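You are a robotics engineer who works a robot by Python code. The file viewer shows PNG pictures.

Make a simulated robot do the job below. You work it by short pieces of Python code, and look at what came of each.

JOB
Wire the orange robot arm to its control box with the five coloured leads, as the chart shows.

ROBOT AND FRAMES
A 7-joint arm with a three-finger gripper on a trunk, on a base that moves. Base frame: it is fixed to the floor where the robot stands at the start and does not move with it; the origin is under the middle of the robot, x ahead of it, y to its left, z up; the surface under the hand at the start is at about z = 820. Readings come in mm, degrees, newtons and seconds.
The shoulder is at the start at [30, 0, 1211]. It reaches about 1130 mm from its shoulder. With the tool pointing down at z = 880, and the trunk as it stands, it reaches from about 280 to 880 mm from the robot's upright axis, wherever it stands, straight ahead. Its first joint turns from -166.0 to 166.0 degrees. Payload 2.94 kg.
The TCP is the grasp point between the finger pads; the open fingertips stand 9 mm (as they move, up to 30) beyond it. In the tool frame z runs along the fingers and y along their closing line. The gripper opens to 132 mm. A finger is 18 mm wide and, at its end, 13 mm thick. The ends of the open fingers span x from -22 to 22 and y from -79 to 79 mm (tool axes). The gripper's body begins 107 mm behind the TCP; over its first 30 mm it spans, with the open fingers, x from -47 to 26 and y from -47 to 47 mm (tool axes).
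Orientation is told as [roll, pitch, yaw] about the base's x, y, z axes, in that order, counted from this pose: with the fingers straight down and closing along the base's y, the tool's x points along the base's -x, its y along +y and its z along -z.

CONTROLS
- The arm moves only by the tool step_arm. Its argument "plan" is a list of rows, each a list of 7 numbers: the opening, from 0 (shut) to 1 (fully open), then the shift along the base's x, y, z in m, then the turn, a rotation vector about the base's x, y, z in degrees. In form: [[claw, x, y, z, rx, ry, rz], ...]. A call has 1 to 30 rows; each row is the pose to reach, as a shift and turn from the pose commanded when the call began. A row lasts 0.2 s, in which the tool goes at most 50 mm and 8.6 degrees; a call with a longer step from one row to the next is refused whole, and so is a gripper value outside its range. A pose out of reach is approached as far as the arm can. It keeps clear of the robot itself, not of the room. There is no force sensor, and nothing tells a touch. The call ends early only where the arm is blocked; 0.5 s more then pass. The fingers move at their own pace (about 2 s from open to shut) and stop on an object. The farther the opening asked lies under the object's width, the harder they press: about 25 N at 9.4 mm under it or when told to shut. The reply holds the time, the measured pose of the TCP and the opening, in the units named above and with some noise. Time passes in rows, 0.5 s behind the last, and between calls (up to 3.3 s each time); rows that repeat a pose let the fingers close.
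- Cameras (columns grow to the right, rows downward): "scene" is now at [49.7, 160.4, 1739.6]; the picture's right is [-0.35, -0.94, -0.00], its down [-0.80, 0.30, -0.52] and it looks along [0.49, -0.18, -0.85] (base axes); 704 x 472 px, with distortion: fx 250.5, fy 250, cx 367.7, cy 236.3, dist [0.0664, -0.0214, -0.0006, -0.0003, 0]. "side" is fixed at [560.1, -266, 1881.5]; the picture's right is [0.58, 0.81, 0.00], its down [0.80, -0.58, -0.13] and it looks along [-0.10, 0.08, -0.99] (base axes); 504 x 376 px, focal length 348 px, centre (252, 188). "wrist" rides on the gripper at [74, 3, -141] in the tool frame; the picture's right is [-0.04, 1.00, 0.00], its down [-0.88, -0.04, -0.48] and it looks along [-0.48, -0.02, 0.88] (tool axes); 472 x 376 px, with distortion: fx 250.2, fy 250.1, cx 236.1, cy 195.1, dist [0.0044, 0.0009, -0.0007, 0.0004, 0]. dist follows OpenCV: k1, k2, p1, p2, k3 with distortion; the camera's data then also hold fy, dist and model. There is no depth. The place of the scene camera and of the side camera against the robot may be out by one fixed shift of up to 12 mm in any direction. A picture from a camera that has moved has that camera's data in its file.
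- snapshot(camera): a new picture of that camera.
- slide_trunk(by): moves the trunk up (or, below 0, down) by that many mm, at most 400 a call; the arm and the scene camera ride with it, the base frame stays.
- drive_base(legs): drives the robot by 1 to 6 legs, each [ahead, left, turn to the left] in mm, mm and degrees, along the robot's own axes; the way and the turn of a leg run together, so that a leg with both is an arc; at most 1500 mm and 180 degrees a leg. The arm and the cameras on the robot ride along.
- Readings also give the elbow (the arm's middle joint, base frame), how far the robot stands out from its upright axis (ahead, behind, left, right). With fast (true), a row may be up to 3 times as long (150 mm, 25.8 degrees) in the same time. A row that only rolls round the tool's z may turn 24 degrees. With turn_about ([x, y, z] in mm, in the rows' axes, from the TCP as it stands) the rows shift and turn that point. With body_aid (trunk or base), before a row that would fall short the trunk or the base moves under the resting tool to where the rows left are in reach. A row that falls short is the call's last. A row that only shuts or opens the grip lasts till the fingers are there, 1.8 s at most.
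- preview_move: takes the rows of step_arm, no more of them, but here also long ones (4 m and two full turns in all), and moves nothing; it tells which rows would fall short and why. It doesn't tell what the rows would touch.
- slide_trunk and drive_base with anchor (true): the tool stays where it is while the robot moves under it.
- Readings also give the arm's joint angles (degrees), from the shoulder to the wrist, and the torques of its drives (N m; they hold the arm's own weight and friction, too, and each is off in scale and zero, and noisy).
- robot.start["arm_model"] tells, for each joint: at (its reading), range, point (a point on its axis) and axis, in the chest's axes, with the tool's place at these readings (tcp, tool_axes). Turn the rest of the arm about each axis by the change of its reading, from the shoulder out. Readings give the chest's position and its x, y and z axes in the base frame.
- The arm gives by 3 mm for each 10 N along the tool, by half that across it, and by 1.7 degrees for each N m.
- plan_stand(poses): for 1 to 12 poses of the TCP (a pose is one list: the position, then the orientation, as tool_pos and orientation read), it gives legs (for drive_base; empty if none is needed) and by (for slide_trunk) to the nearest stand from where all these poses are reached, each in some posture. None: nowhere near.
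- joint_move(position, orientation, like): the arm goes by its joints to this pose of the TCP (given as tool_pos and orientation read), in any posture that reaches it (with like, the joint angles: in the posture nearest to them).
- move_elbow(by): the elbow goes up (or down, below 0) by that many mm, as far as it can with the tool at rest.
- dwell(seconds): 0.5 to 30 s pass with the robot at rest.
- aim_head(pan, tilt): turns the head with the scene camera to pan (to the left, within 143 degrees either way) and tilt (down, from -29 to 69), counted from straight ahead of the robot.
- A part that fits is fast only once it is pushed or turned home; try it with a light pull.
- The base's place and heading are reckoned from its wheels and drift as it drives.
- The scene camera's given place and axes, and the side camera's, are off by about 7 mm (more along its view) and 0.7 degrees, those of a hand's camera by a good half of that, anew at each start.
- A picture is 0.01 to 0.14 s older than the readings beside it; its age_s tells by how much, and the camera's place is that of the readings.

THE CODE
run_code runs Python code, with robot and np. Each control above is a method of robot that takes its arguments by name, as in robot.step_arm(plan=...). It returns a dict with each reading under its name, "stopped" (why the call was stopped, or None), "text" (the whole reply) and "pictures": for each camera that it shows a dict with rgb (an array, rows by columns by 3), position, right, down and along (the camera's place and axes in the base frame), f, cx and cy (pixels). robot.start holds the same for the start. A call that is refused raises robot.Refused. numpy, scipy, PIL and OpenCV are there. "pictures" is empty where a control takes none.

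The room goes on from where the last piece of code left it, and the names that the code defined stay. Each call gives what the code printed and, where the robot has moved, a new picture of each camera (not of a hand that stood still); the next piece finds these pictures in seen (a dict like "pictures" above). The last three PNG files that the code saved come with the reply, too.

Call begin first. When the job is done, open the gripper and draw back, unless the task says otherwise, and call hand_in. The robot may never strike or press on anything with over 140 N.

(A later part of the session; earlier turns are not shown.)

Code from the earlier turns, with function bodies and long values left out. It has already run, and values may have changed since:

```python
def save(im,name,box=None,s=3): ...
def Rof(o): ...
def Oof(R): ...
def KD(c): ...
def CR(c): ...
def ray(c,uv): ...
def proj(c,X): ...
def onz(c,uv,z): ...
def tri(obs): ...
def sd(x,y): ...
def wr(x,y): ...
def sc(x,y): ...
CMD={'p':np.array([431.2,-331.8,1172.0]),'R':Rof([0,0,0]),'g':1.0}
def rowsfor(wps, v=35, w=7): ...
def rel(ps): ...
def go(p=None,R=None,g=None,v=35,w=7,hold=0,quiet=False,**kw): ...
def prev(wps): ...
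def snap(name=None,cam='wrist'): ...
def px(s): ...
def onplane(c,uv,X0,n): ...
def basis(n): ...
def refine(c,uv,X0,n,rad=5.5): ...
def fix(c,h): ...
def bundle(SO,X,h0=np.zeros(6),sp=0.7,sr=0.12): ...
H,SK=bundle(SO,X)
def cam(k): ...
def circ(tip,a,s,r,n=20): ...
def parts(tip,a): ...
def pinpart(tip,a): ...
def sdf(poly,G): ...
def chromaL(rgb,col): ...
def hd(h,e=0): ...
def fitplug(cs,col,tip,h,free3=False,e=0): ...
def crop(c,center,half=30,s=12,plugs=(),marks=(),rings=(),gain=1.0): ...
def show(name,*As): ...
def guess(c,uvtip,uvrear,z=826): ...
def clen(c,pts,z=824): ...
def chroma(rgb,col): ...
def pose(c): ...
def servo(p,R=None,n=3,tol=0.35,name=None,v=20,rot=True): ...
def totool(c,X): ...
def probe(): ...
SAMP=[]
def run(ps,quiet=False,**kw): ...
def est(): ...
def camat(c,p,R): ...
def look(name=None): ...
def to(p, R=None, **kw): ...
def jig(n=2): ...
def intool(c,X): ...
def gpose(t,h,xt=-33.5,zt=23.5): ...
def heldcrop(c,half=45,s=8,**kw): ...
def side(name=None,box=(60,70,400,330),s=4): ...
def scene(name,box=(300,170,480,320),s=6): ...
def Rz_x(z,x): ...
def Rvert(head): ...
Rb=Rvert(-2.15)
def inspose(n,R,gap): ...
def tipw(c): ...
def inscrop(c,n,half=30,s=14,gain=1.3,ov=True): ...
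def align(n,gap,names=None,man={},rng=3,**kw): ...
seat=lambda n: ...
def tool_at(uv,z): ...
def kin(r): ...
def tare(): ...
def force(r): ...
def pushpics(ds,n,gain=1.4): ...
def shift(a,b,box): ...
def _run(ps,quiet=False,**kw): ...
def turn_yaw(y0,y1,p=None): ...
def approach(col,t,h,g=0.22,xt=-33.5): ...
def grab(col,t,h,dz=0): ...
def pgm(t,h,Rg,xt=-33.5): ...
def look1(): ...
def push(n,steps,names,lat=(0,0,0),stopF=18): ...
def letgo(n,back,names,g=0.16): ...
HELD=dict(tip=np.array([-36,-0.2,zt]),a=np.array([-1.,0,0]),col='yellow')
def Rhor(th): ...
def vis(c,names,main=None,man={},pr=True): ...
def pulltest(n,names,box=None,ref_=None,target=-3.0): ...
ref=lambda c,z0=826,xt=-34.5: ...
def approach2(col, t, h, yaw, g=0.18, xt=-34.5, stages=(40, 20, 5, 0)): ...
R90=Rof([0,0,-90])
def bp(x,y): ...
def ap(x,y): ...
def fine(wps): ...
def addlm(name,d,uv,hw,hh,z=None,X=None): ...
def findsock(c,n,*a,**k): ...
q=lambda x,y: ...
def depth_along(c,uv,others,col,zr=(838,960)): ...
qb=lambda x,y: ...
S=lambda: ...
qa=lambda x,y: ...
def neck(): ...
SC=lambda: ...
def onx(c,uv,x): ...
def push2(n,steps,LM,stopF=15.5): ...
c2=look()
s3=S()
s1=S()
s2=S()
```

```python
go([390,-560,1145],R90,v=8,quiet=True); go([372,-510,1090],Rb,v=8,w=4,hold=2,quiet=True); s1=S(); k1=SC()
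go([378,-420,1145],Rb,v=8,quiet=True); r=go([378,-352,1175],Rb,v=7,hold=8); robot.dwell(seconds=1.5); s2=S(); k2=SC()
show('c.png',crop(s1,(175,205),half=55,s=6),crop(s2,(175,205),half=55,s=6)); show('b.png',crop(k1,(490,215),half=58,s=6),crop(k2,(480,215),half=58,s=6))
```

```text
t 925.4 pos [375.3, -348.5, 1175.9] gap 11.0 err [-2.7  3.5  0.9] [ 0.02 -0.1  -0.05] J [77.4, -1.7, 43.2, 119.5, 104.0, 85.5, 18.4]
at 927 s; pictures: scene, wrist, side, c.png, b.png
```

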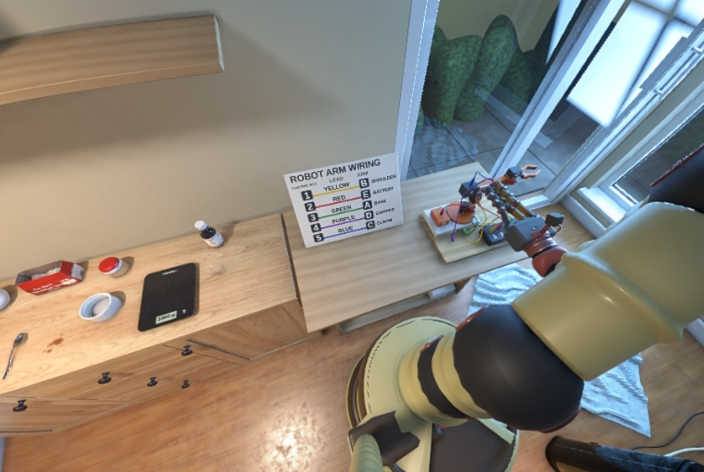

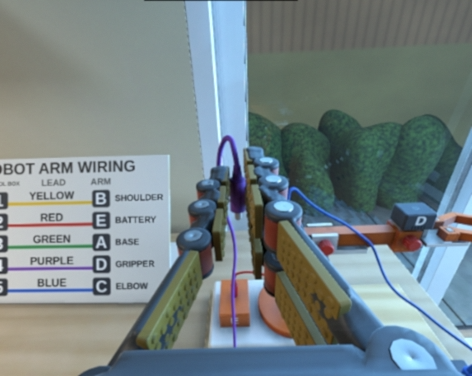

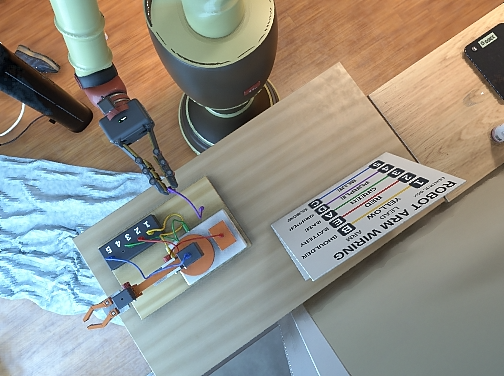

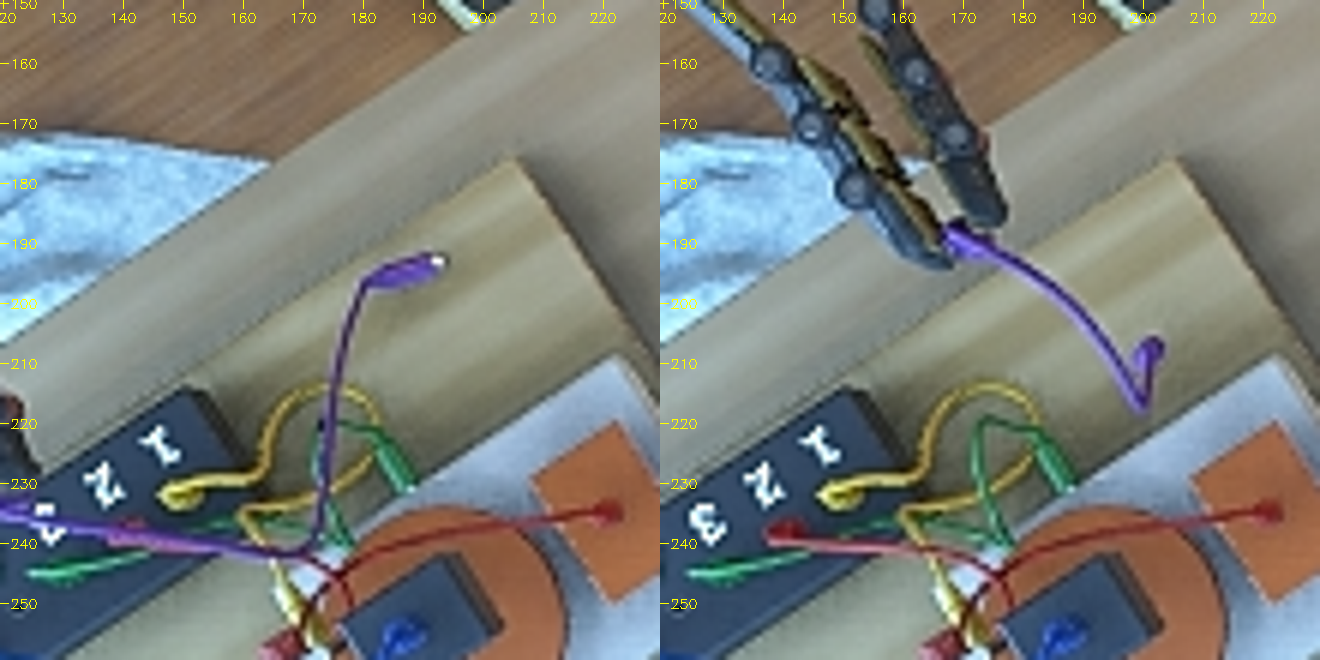

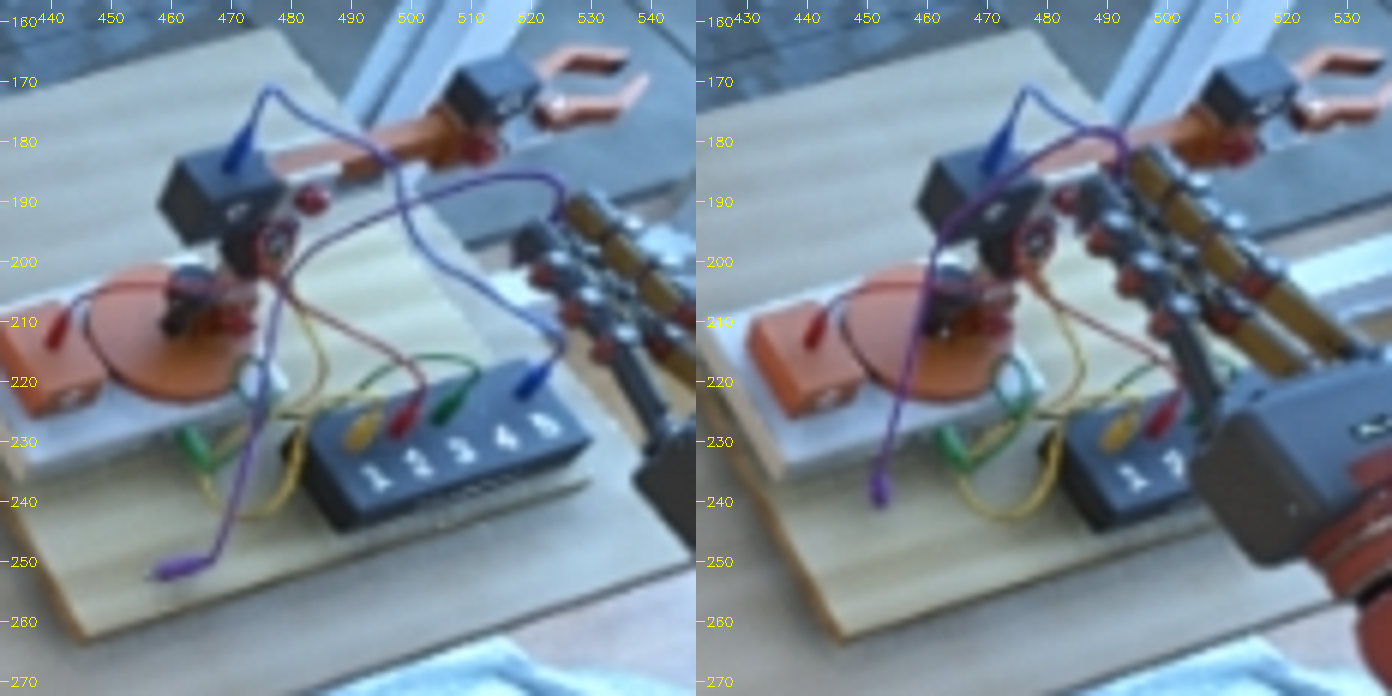

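```python
SAMP.clear(); c=look(); show('a.png',heldcrop(c2,gain=1.4),heldcrop(c,gain=1.6))
print(tri([(s2,(120+(1152-660)/6,150+350/6)),(k2,(422+(880-696)/6,157+492/6))]))
for z in (870,890): print(onz(s2,(120+(1152-660)/6-.4,150+350/6-.4),z))
print('ref: board corner seen by side',onz(s2,(120+(1175-660)/6-.4,150+156/6-.4),838))
```

```text
(array([ 415.52, -341.82,  849.96]), array([2.32, 2.32]))
[ 415.15 -342.34  870.  ]
[ 418.02 -340.83  890.  ]
ref: board corner seen by side [ 336.53 -279.24  838.  ]
at 927 s; pictures: a.png
```

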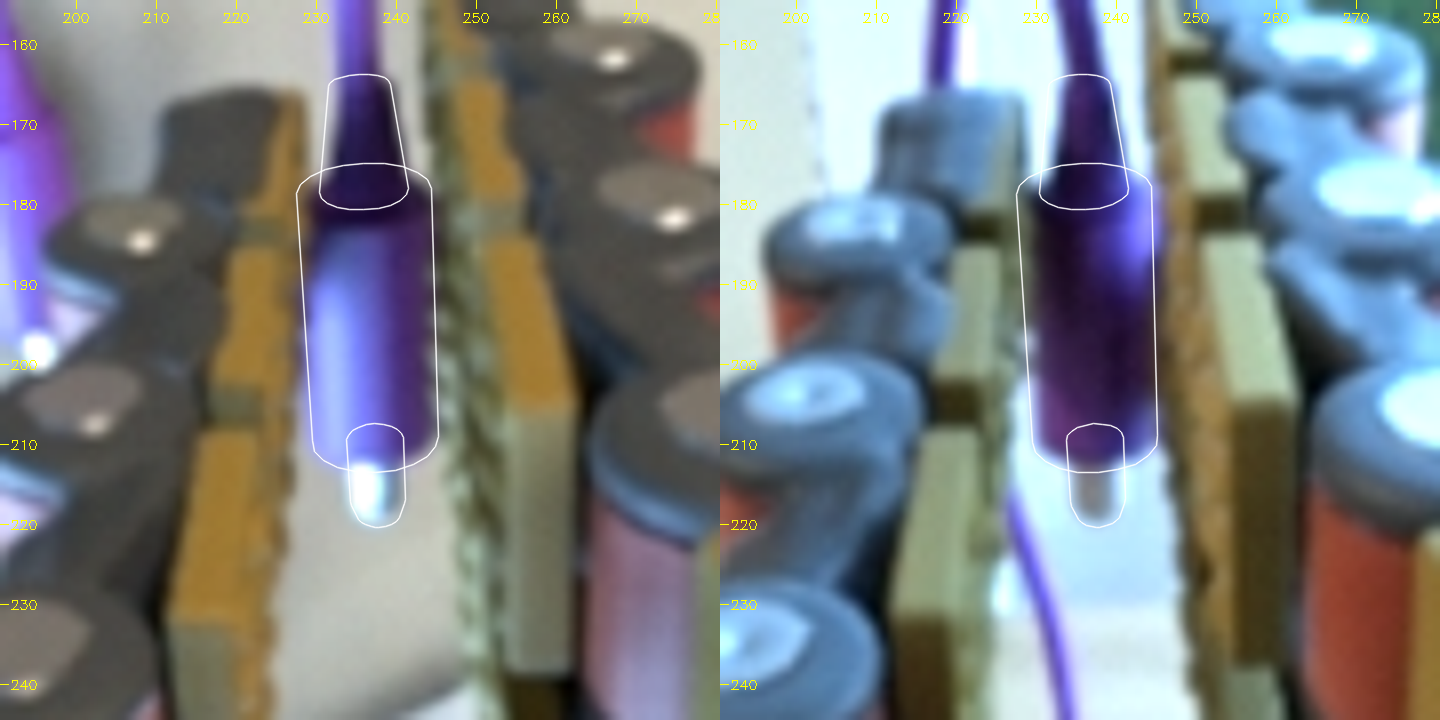

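```python
go([392,-308,1178],Rb,v=5,hold=8,quiet=True); go([392,-312,1160],Rb,v=3,hold=1,quiet=True); s1=S()
go([392,-375,1145],Rb,v=6,hold=1,quiet=True); s2=S()
go([388,-445,1122],Rb,v=6,hold=2,quiet=True); s3=S()
show('c.png',crop(s1,(185,210),half=42,s=6),crop(s2,(185,210),half=42,s=6),crop(s3,(185,210),half=42,s=6)); scene('b.png',(400,150,550,290),6)
```

```text
at 939 s; pictures: scene, wrist, side, c.png, b.png
```

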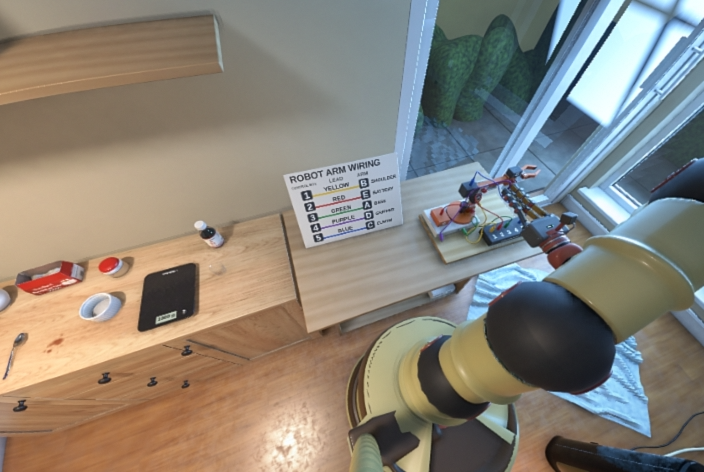

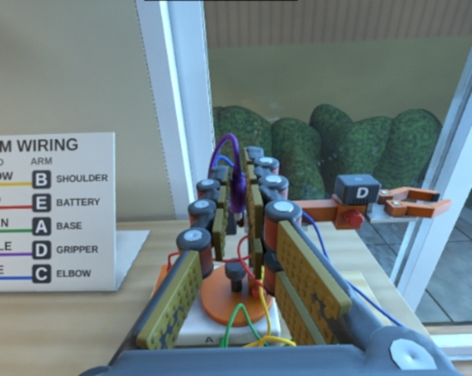

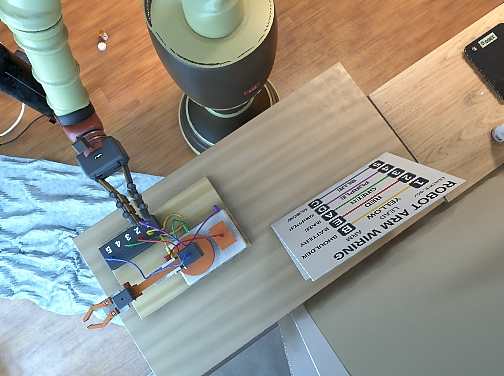

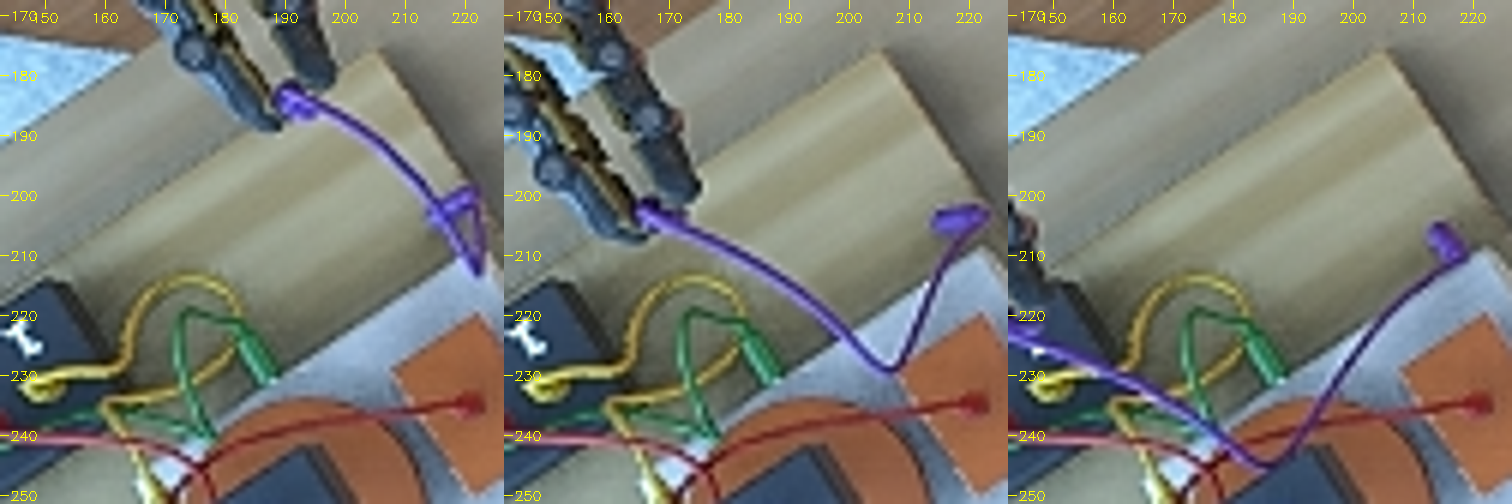

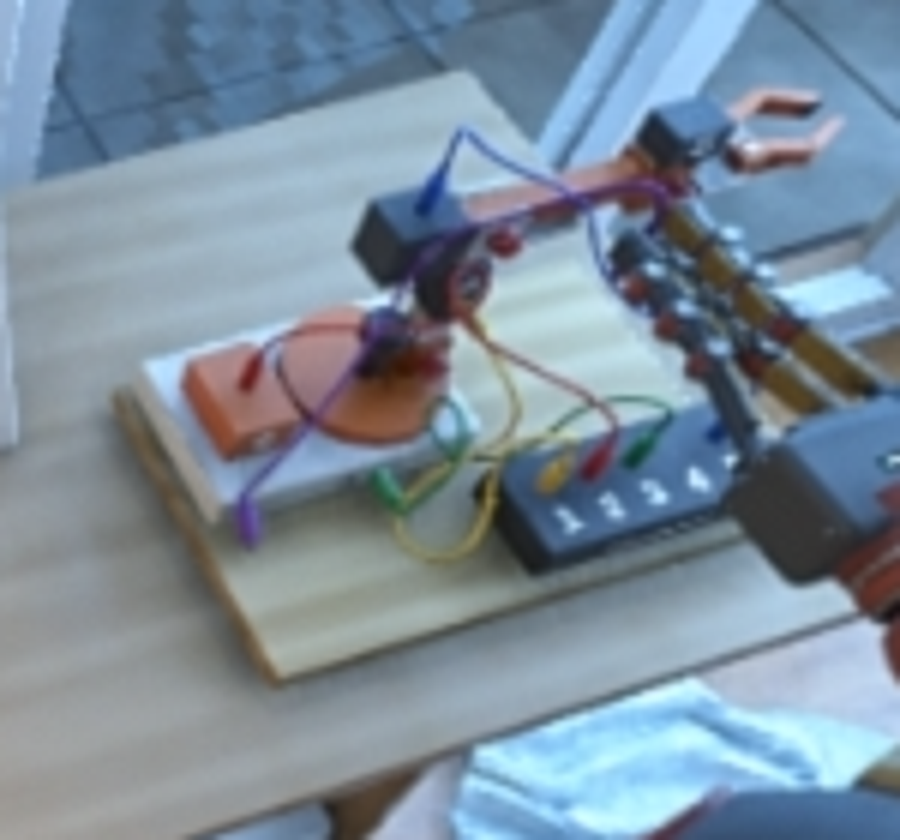

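```python
go([355,-490,1100],Rb,v=6,hold=1,quiet=True); s1=S()
go([335,-530,1065],Rb,v=6,hold=2,quiet=True); s2=S()
show('c.png',crop(s1,(175,215),half=55,s=6),crop(s2,(175,215),half=55,s=6)); scene('b.png',(400,150,550,290),6)
```

```text
at 944 s; pictures: scene, wrist, side, c.png, b.png
```

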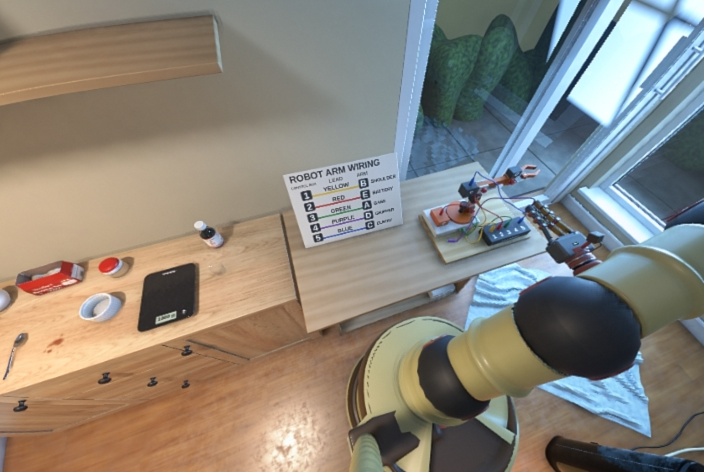

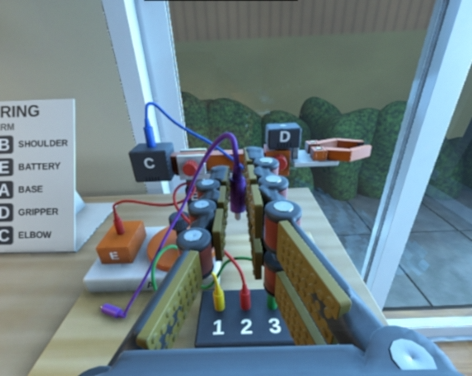

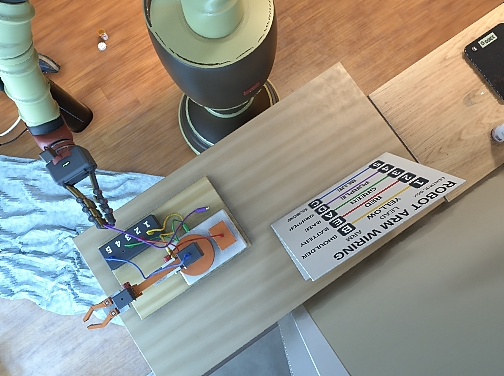

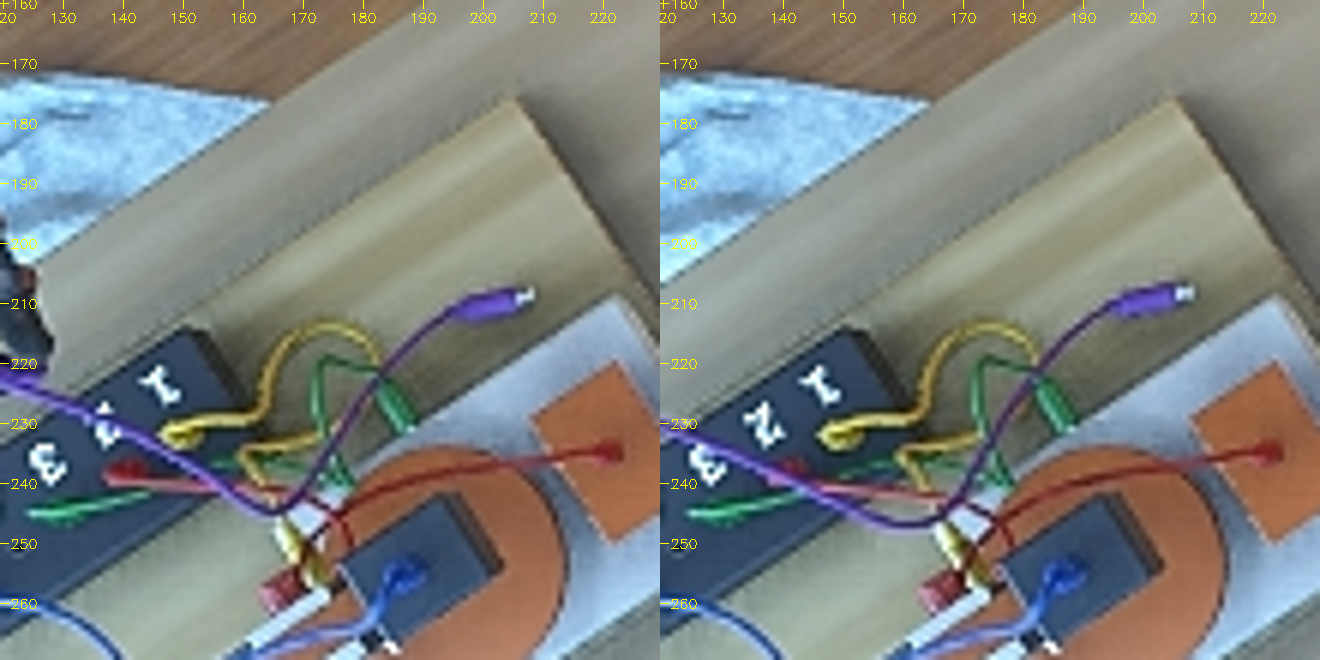

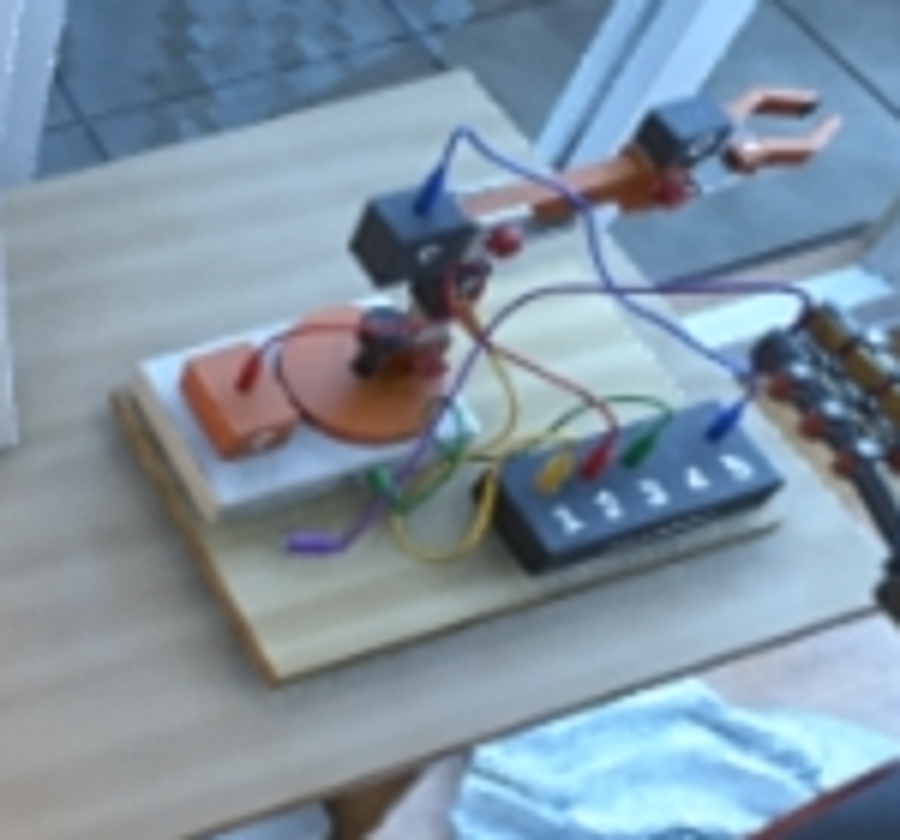

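```python
go([345,-578,1020],Rb,v=7,hold=1,quiet=True); s1=S(); SAMP.clear(); look()
to(inspose('4',Rb,50)+[-14,0,0],Rb,v=6); s2=S(); c=look()
show('c.png',crop(s1,(165,220),half=62,s=6),crop(s2,(165,220),half=62,s=6)); scene('b.png',(400,150,550,290),6); save(c,'a.png',None,2)
```

```text
at 952 s; pictures: scene, wrist, side, c.png, b.png, a.png
```

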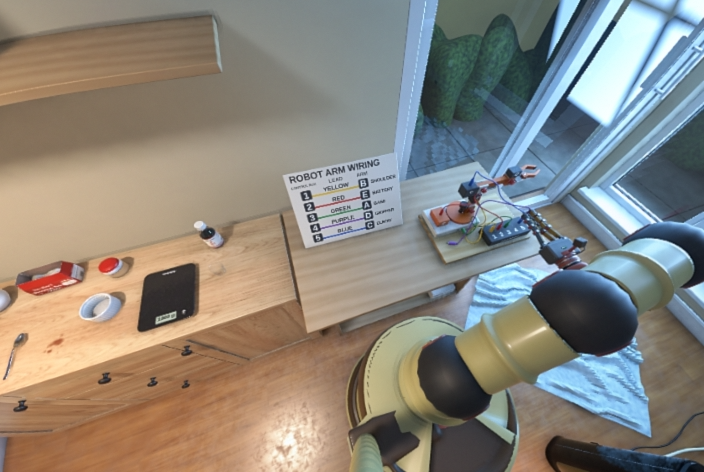

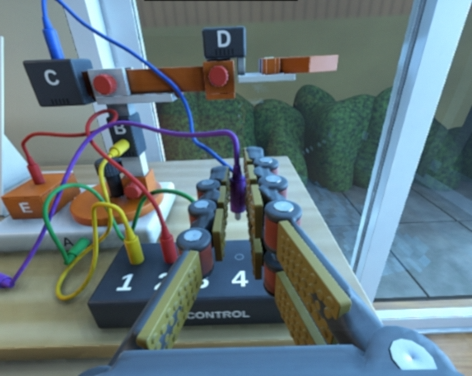

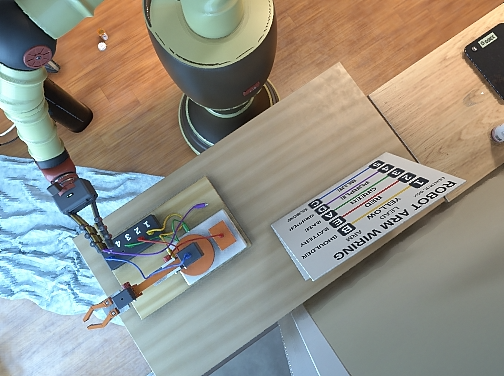

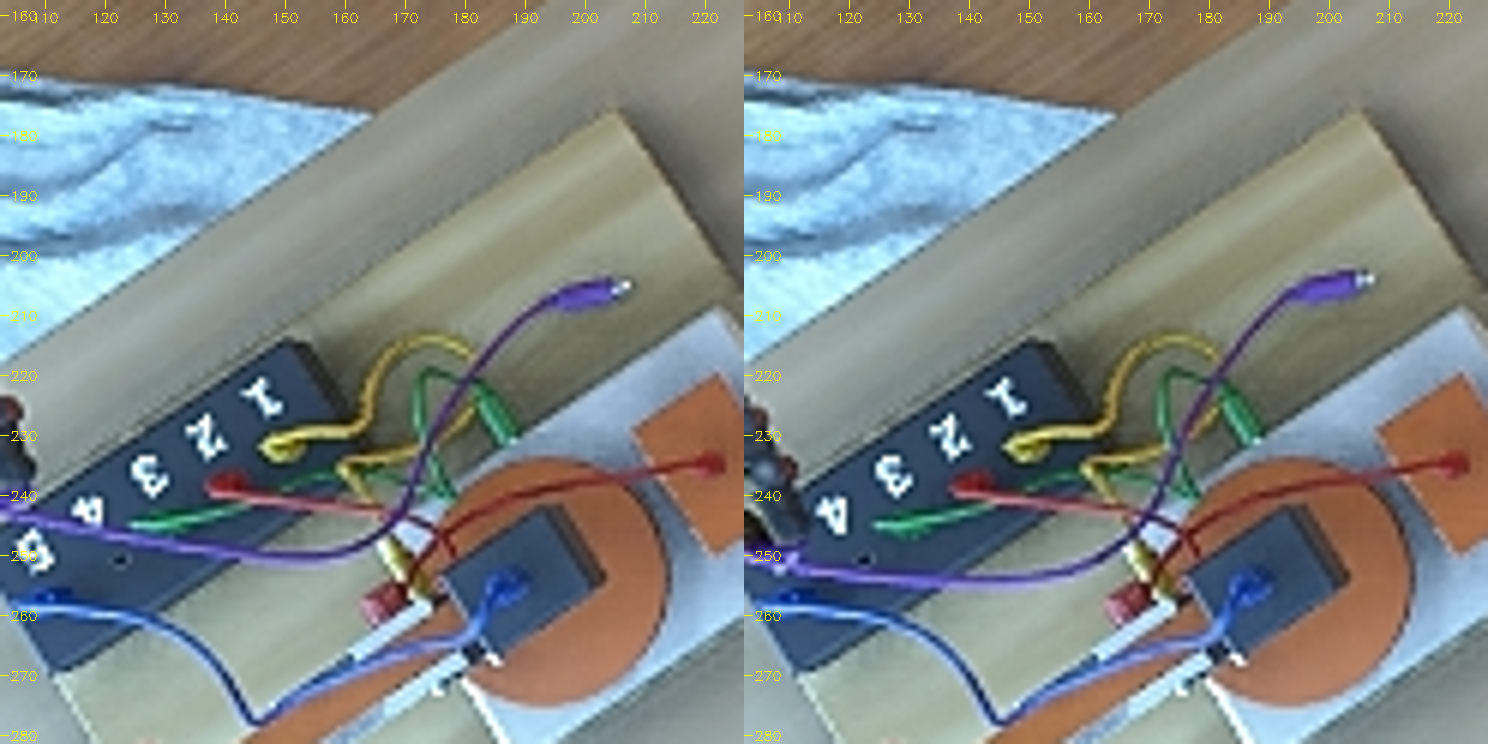

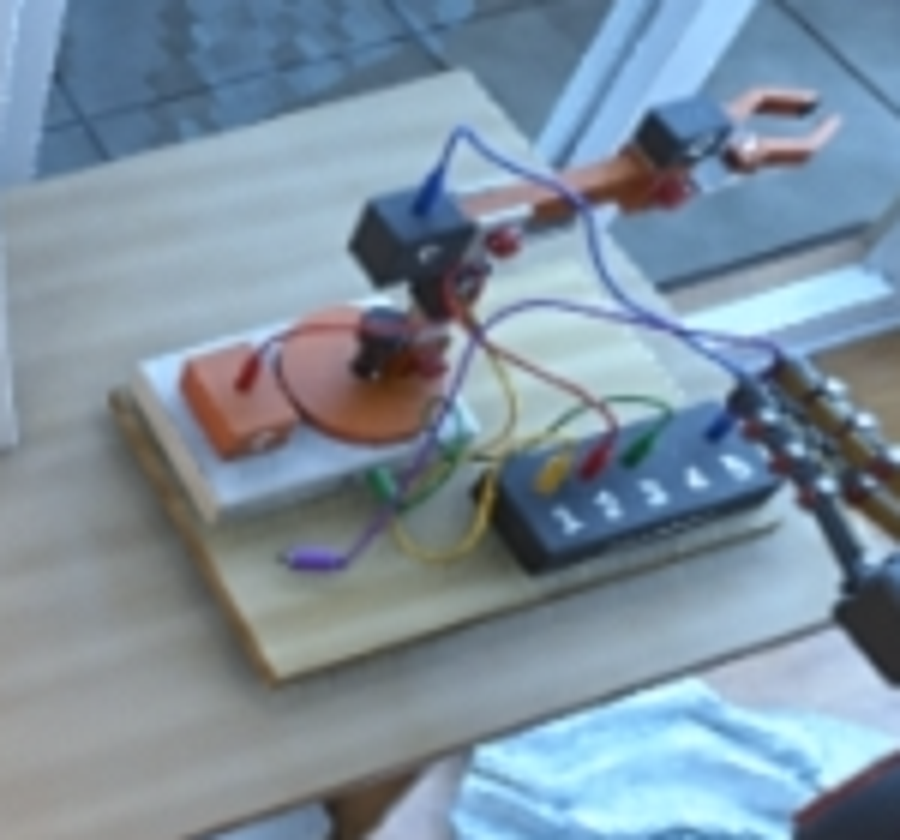

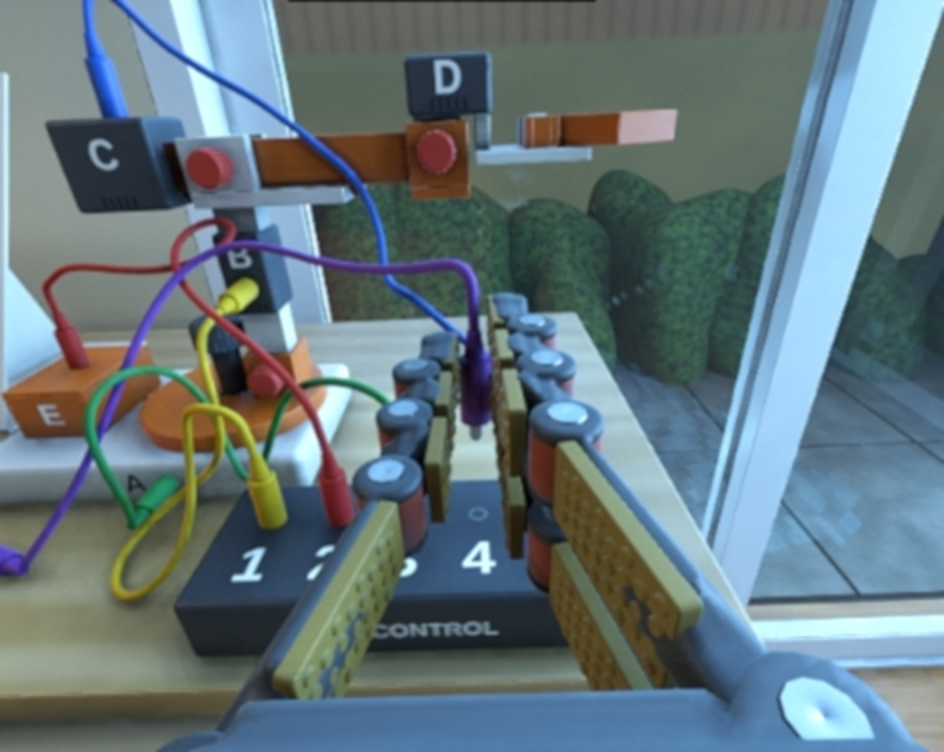

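```python
to(inspose('4',Rb,32),Rb,v=6); look(); to(inspose('4',Rb,20),Rb,v=6); c=look()
d=align('4',10,['4']); jig(1); c=look(); d=vis(c,['4'],'4'); print(tipw(d)-SK['4'])
show('a.png',inscrop(d,'4',half=24,s=16),inscrop(d,'4',half=24,s=16,ov=False,gain=1.6)); side('c.png',box=(80,160,240,310),s=6)
```

```text
sock 4 [240.56 241.34] pred [239.54 241.41] q 0.92
  corr [ 0.01  0.78 -0.02  0.03  0.    0.01]
tip-sock [ 0.67  1.36 20.96] move [ -0.67  -1.36 -10.96]
  sock 4 [238.66 228.06] pred [237.56 230.36] q 0.94
  corr [-0.97  0.93 -1.36  0.03  0.06  0.02]
[-1.23  0.34  9.01]
at 956 s; pictures: scene, wrist, side, a.png, c.png
```

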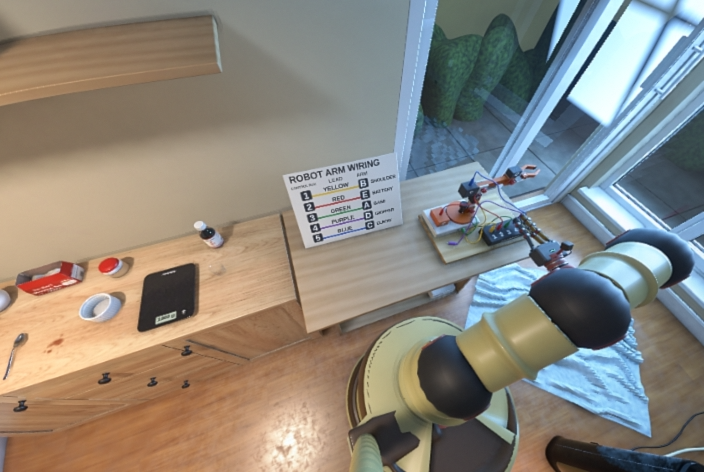

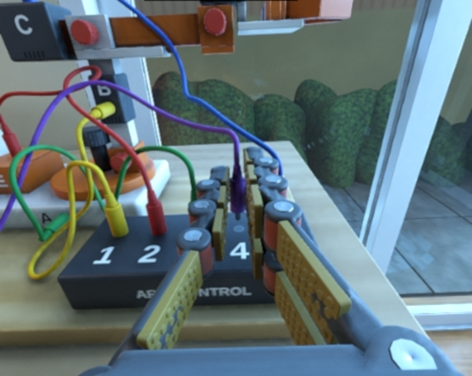

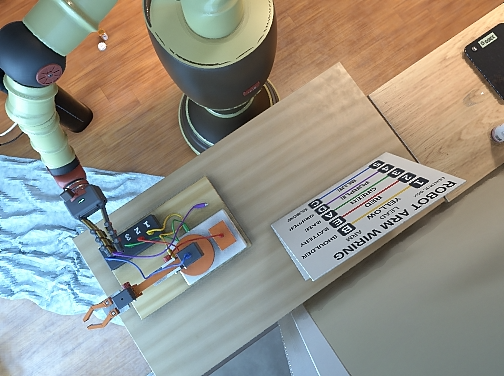

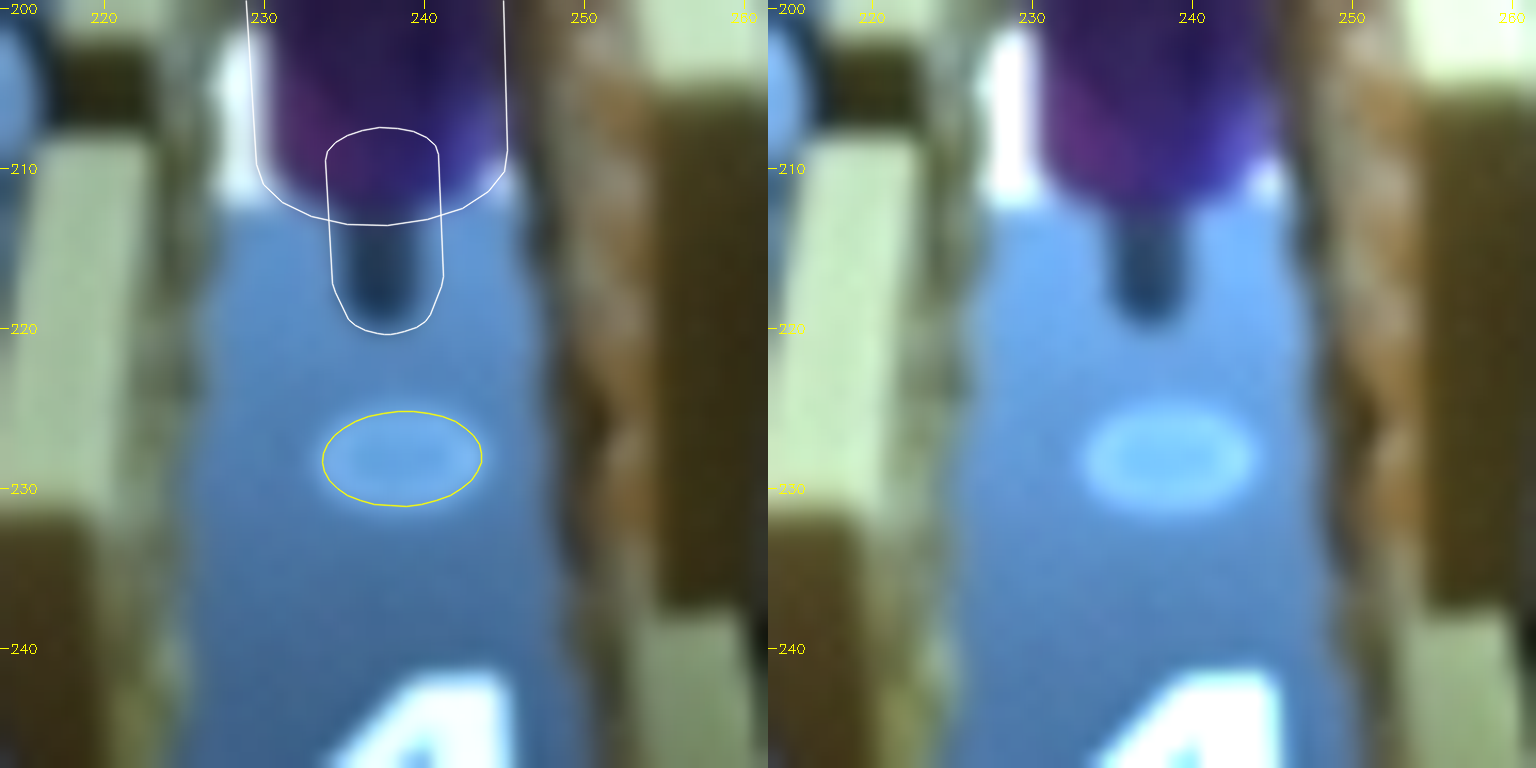

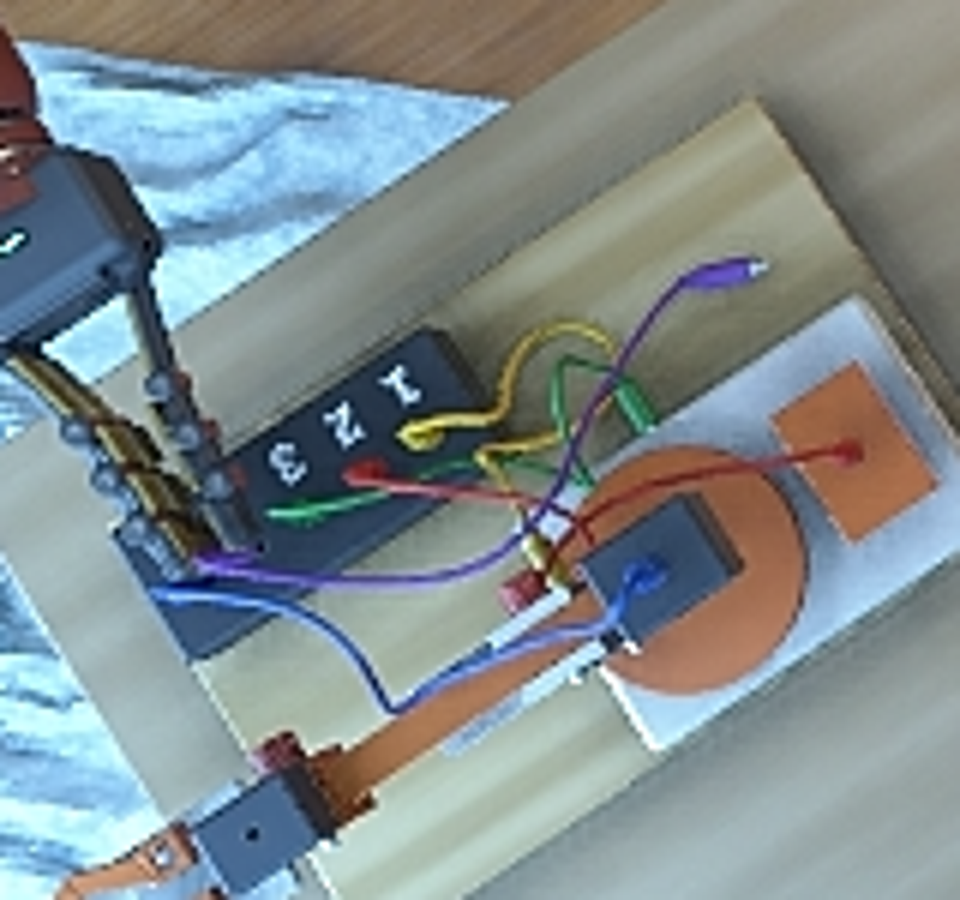

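```python
HELD['tip']=np.array([-34.3,-0.35,24.0])
d=align('4',5,['4']); jig(1); c=look(); d=vis(c,['4'],'4'); e=tipw(d)-SK['4']; print(e)
addlm('t4',d,proj(d,SK['4']).ravel()+[0.5,23],10,11,z=873)
addlm('t2',d,proj(d,SK['2']).ravel()+[-9,23],12,11,z=873)
LM=['t4','t2']; tare()
ds=push('4',[3,3,2.5],LM,lat=[-e[0]*.8,-e[1]*.8,0],stopF=7)
pushpics(ds,'4',1.5)
```

```text
sock 4 [238.67 228.06] pred [237.56 230.36] q 0.94
  corr [-0.97  0.94 -1.36  0.03  0.06  0.02]
tip-sock [-1.43  0.5   9.36] move [ 1.43 -0.5  -4.36]
  sock 4 [237.55 222.94] pred [237.05 226.15] q 0.85
  corr [-1.35  0.51 -1.94  0.02  0.08  0.01]
[-0.57 -0.21  3.75]
step 3.0 depth -1.41 lat [0.28 0.4  0.  ] Fax 0.2 F [ 0.42  0.08 -0.17] gap 11.0
step 3.0 depth 0.58 lat [0.14 0.05 0.  ] Fax 1.5 F [ 1.85  1.17 -1.49] gap 11.0
step 2.5 depth 1.91 lat [-0.28  0.04  0.  ] Fax 2.7 F [-0.58  0.16 -2.75] gap 11.0
at 961 s; pictures: scene, wrist, side, a.png
```

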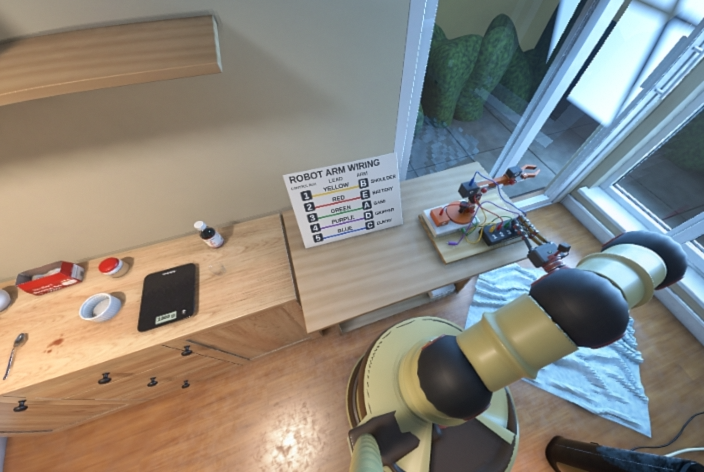

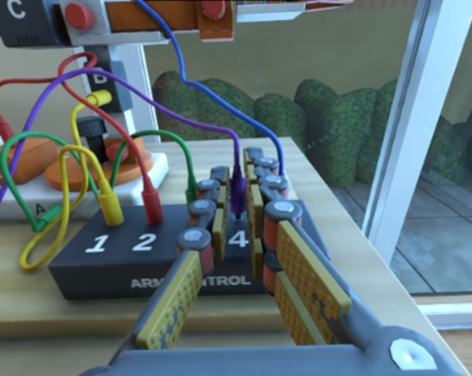

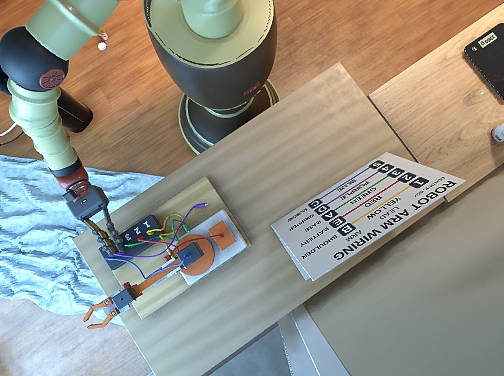

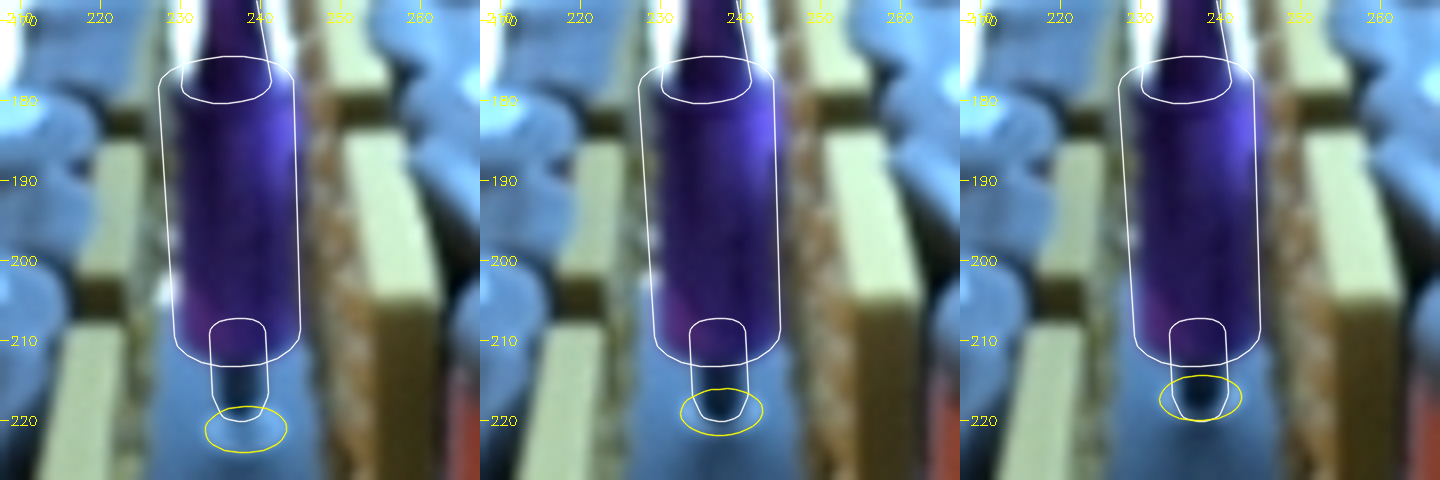

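```python
ds=push('4',[2.5,2.5,2.5,2,1.5,1.5,1.2,1.2,1.2,1.0],LM,stopF=15.5)
pushpics(ds[-3:],'4',1.5)
```

```text
step 2.5 depth 3.92 lat [0.19 0.04 0.  ] Fax 6.2 F [ 0.78  0.24 -6.21] gap 11.0
step 2.5 depth 6.86 lat [0.27 0.02 0.  ] Fax 8.2 F [ 1.45 -0.54 -8.17] gap 11.0
step 2.5 depth 8.77 lat [-0.27 -0.11  0.  ] Fax 8.1 F [ 2.19 -0.25 -8.09] gap 11.0
step 2.0 depth 9.20 lat [-0.08 -0.04  0.  ] Fax 12.6 F [  1.14  -1.47 -12.56] gap 11.0
step 1.5 depth 9.00 lat [-0.33 -0.2   0.  ] Fax 15.1 F [  1.58  -2.68 -15.11] gap 11.0
step 1.5 depth 8.99 lat [-0.7  -0.29  0.  ] Fax 17.8 F [ -0.7   -2.42 -17.81] gap 11.0
force limit
at 966 s; pictures: scene, wrist, side, a.png
```

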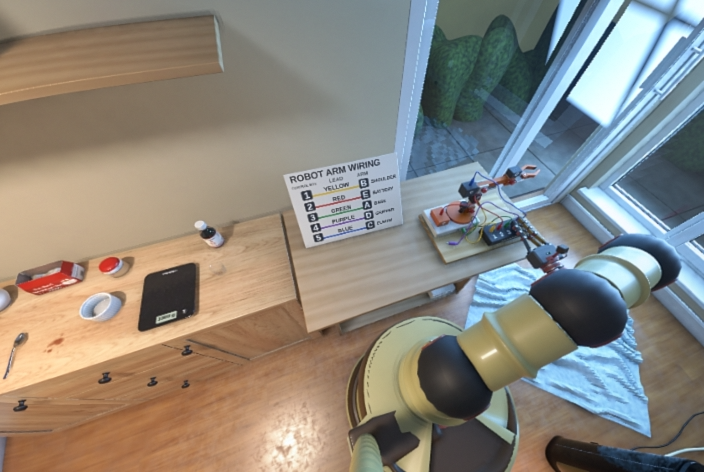

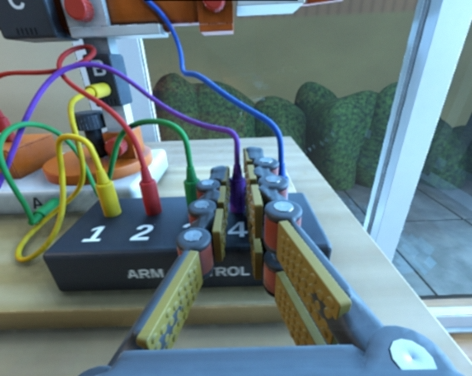

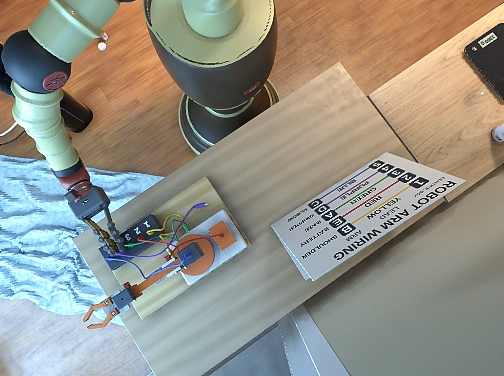

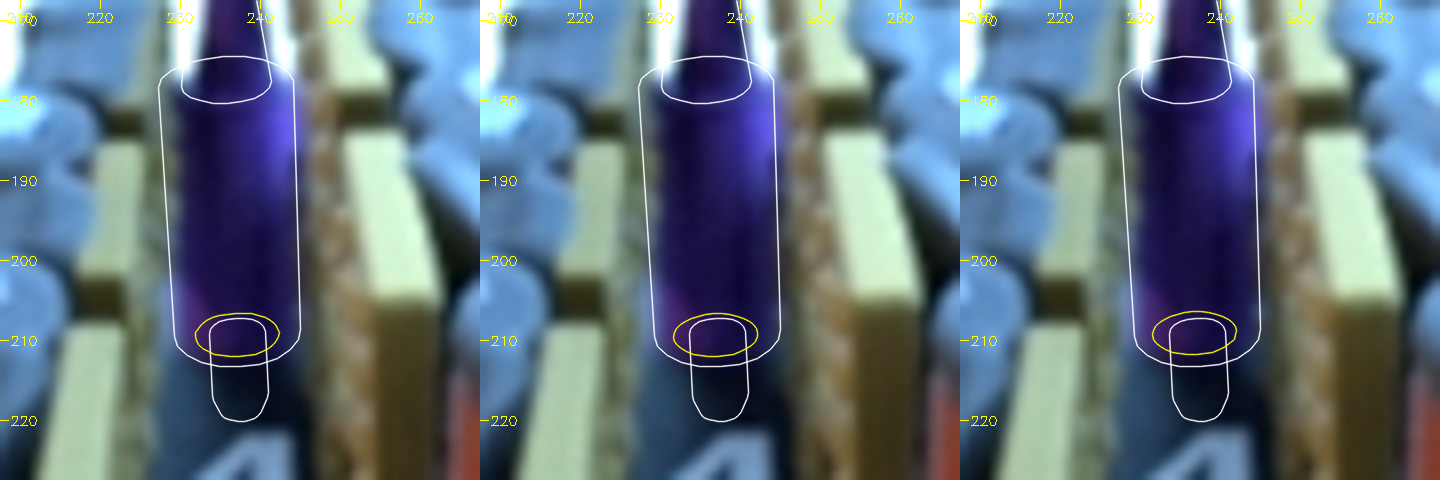

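```python
pulltest('4',LM,box=(125,222,160,245),ref_=ds[-1])
d=letgo('4',45,['t2'])
go(CMD['p']+[-25,0,0],v=10,quiet=True); go(g=1.0,hold=2,quiet=True); go(CMD['p']+[0,30,-12],v=10,hold=2,quiet=True); c=look()
show('b.png',crop(c,proj(c,SK['3']+[0,0,15]),half=90,s=6,gain=1.1)); side('c.png',box=(80,160,240,310),s=6)
```

```text
step -3.5 depth 8.98 lat [-0.84 -0.2   0.  ] Fax 9.4 F [ 1.   -1.68 -9.43] gap 11.0
   pic [0.26 0.33]
step -1.5 depth 8.81 lat [-1.12 -0.2   0.  ] Fax 6.9 F [ 1.3  -0.36 -6.93] gap 11.0
   pic [0.31 0.54]
step -1.0 depth 9.19 lat [-0.67 -0.21  0.  ] Fax 3.9 F [ 0.98  0.56 -3.91] gap 11.0
   pic [0.39 0.73]
step -1.0 depth 9.16 lat [-0.62 -0.18  0.  ] Fax 3.7 F [ 1.39  0.95 -3.74] gap 11.0
   pic [0.38 0.73]
step -0.8 depth 8.77 lat [-1.1  -0.13  0.  ] Fax 0.7 F [ 1.69  2.05 -0.73] gap 11.0
   pic [0.65 0.97]
step -0.8 depth 9.10 lat [-0.59  0.12  0.  ] Fax -5.8 F [0.56 2.37 5.8 ] gap 11.0
   pic [0.74 1.42]
step 1.2 depth 9.07 lat [-0.6   0.04  0.  ] Fax -5.6 F [ 0.83 -0.53  5.61] gap 11.0
at 979 s; pictures: scene, wrist, side, a.png, b.png, c.png
```

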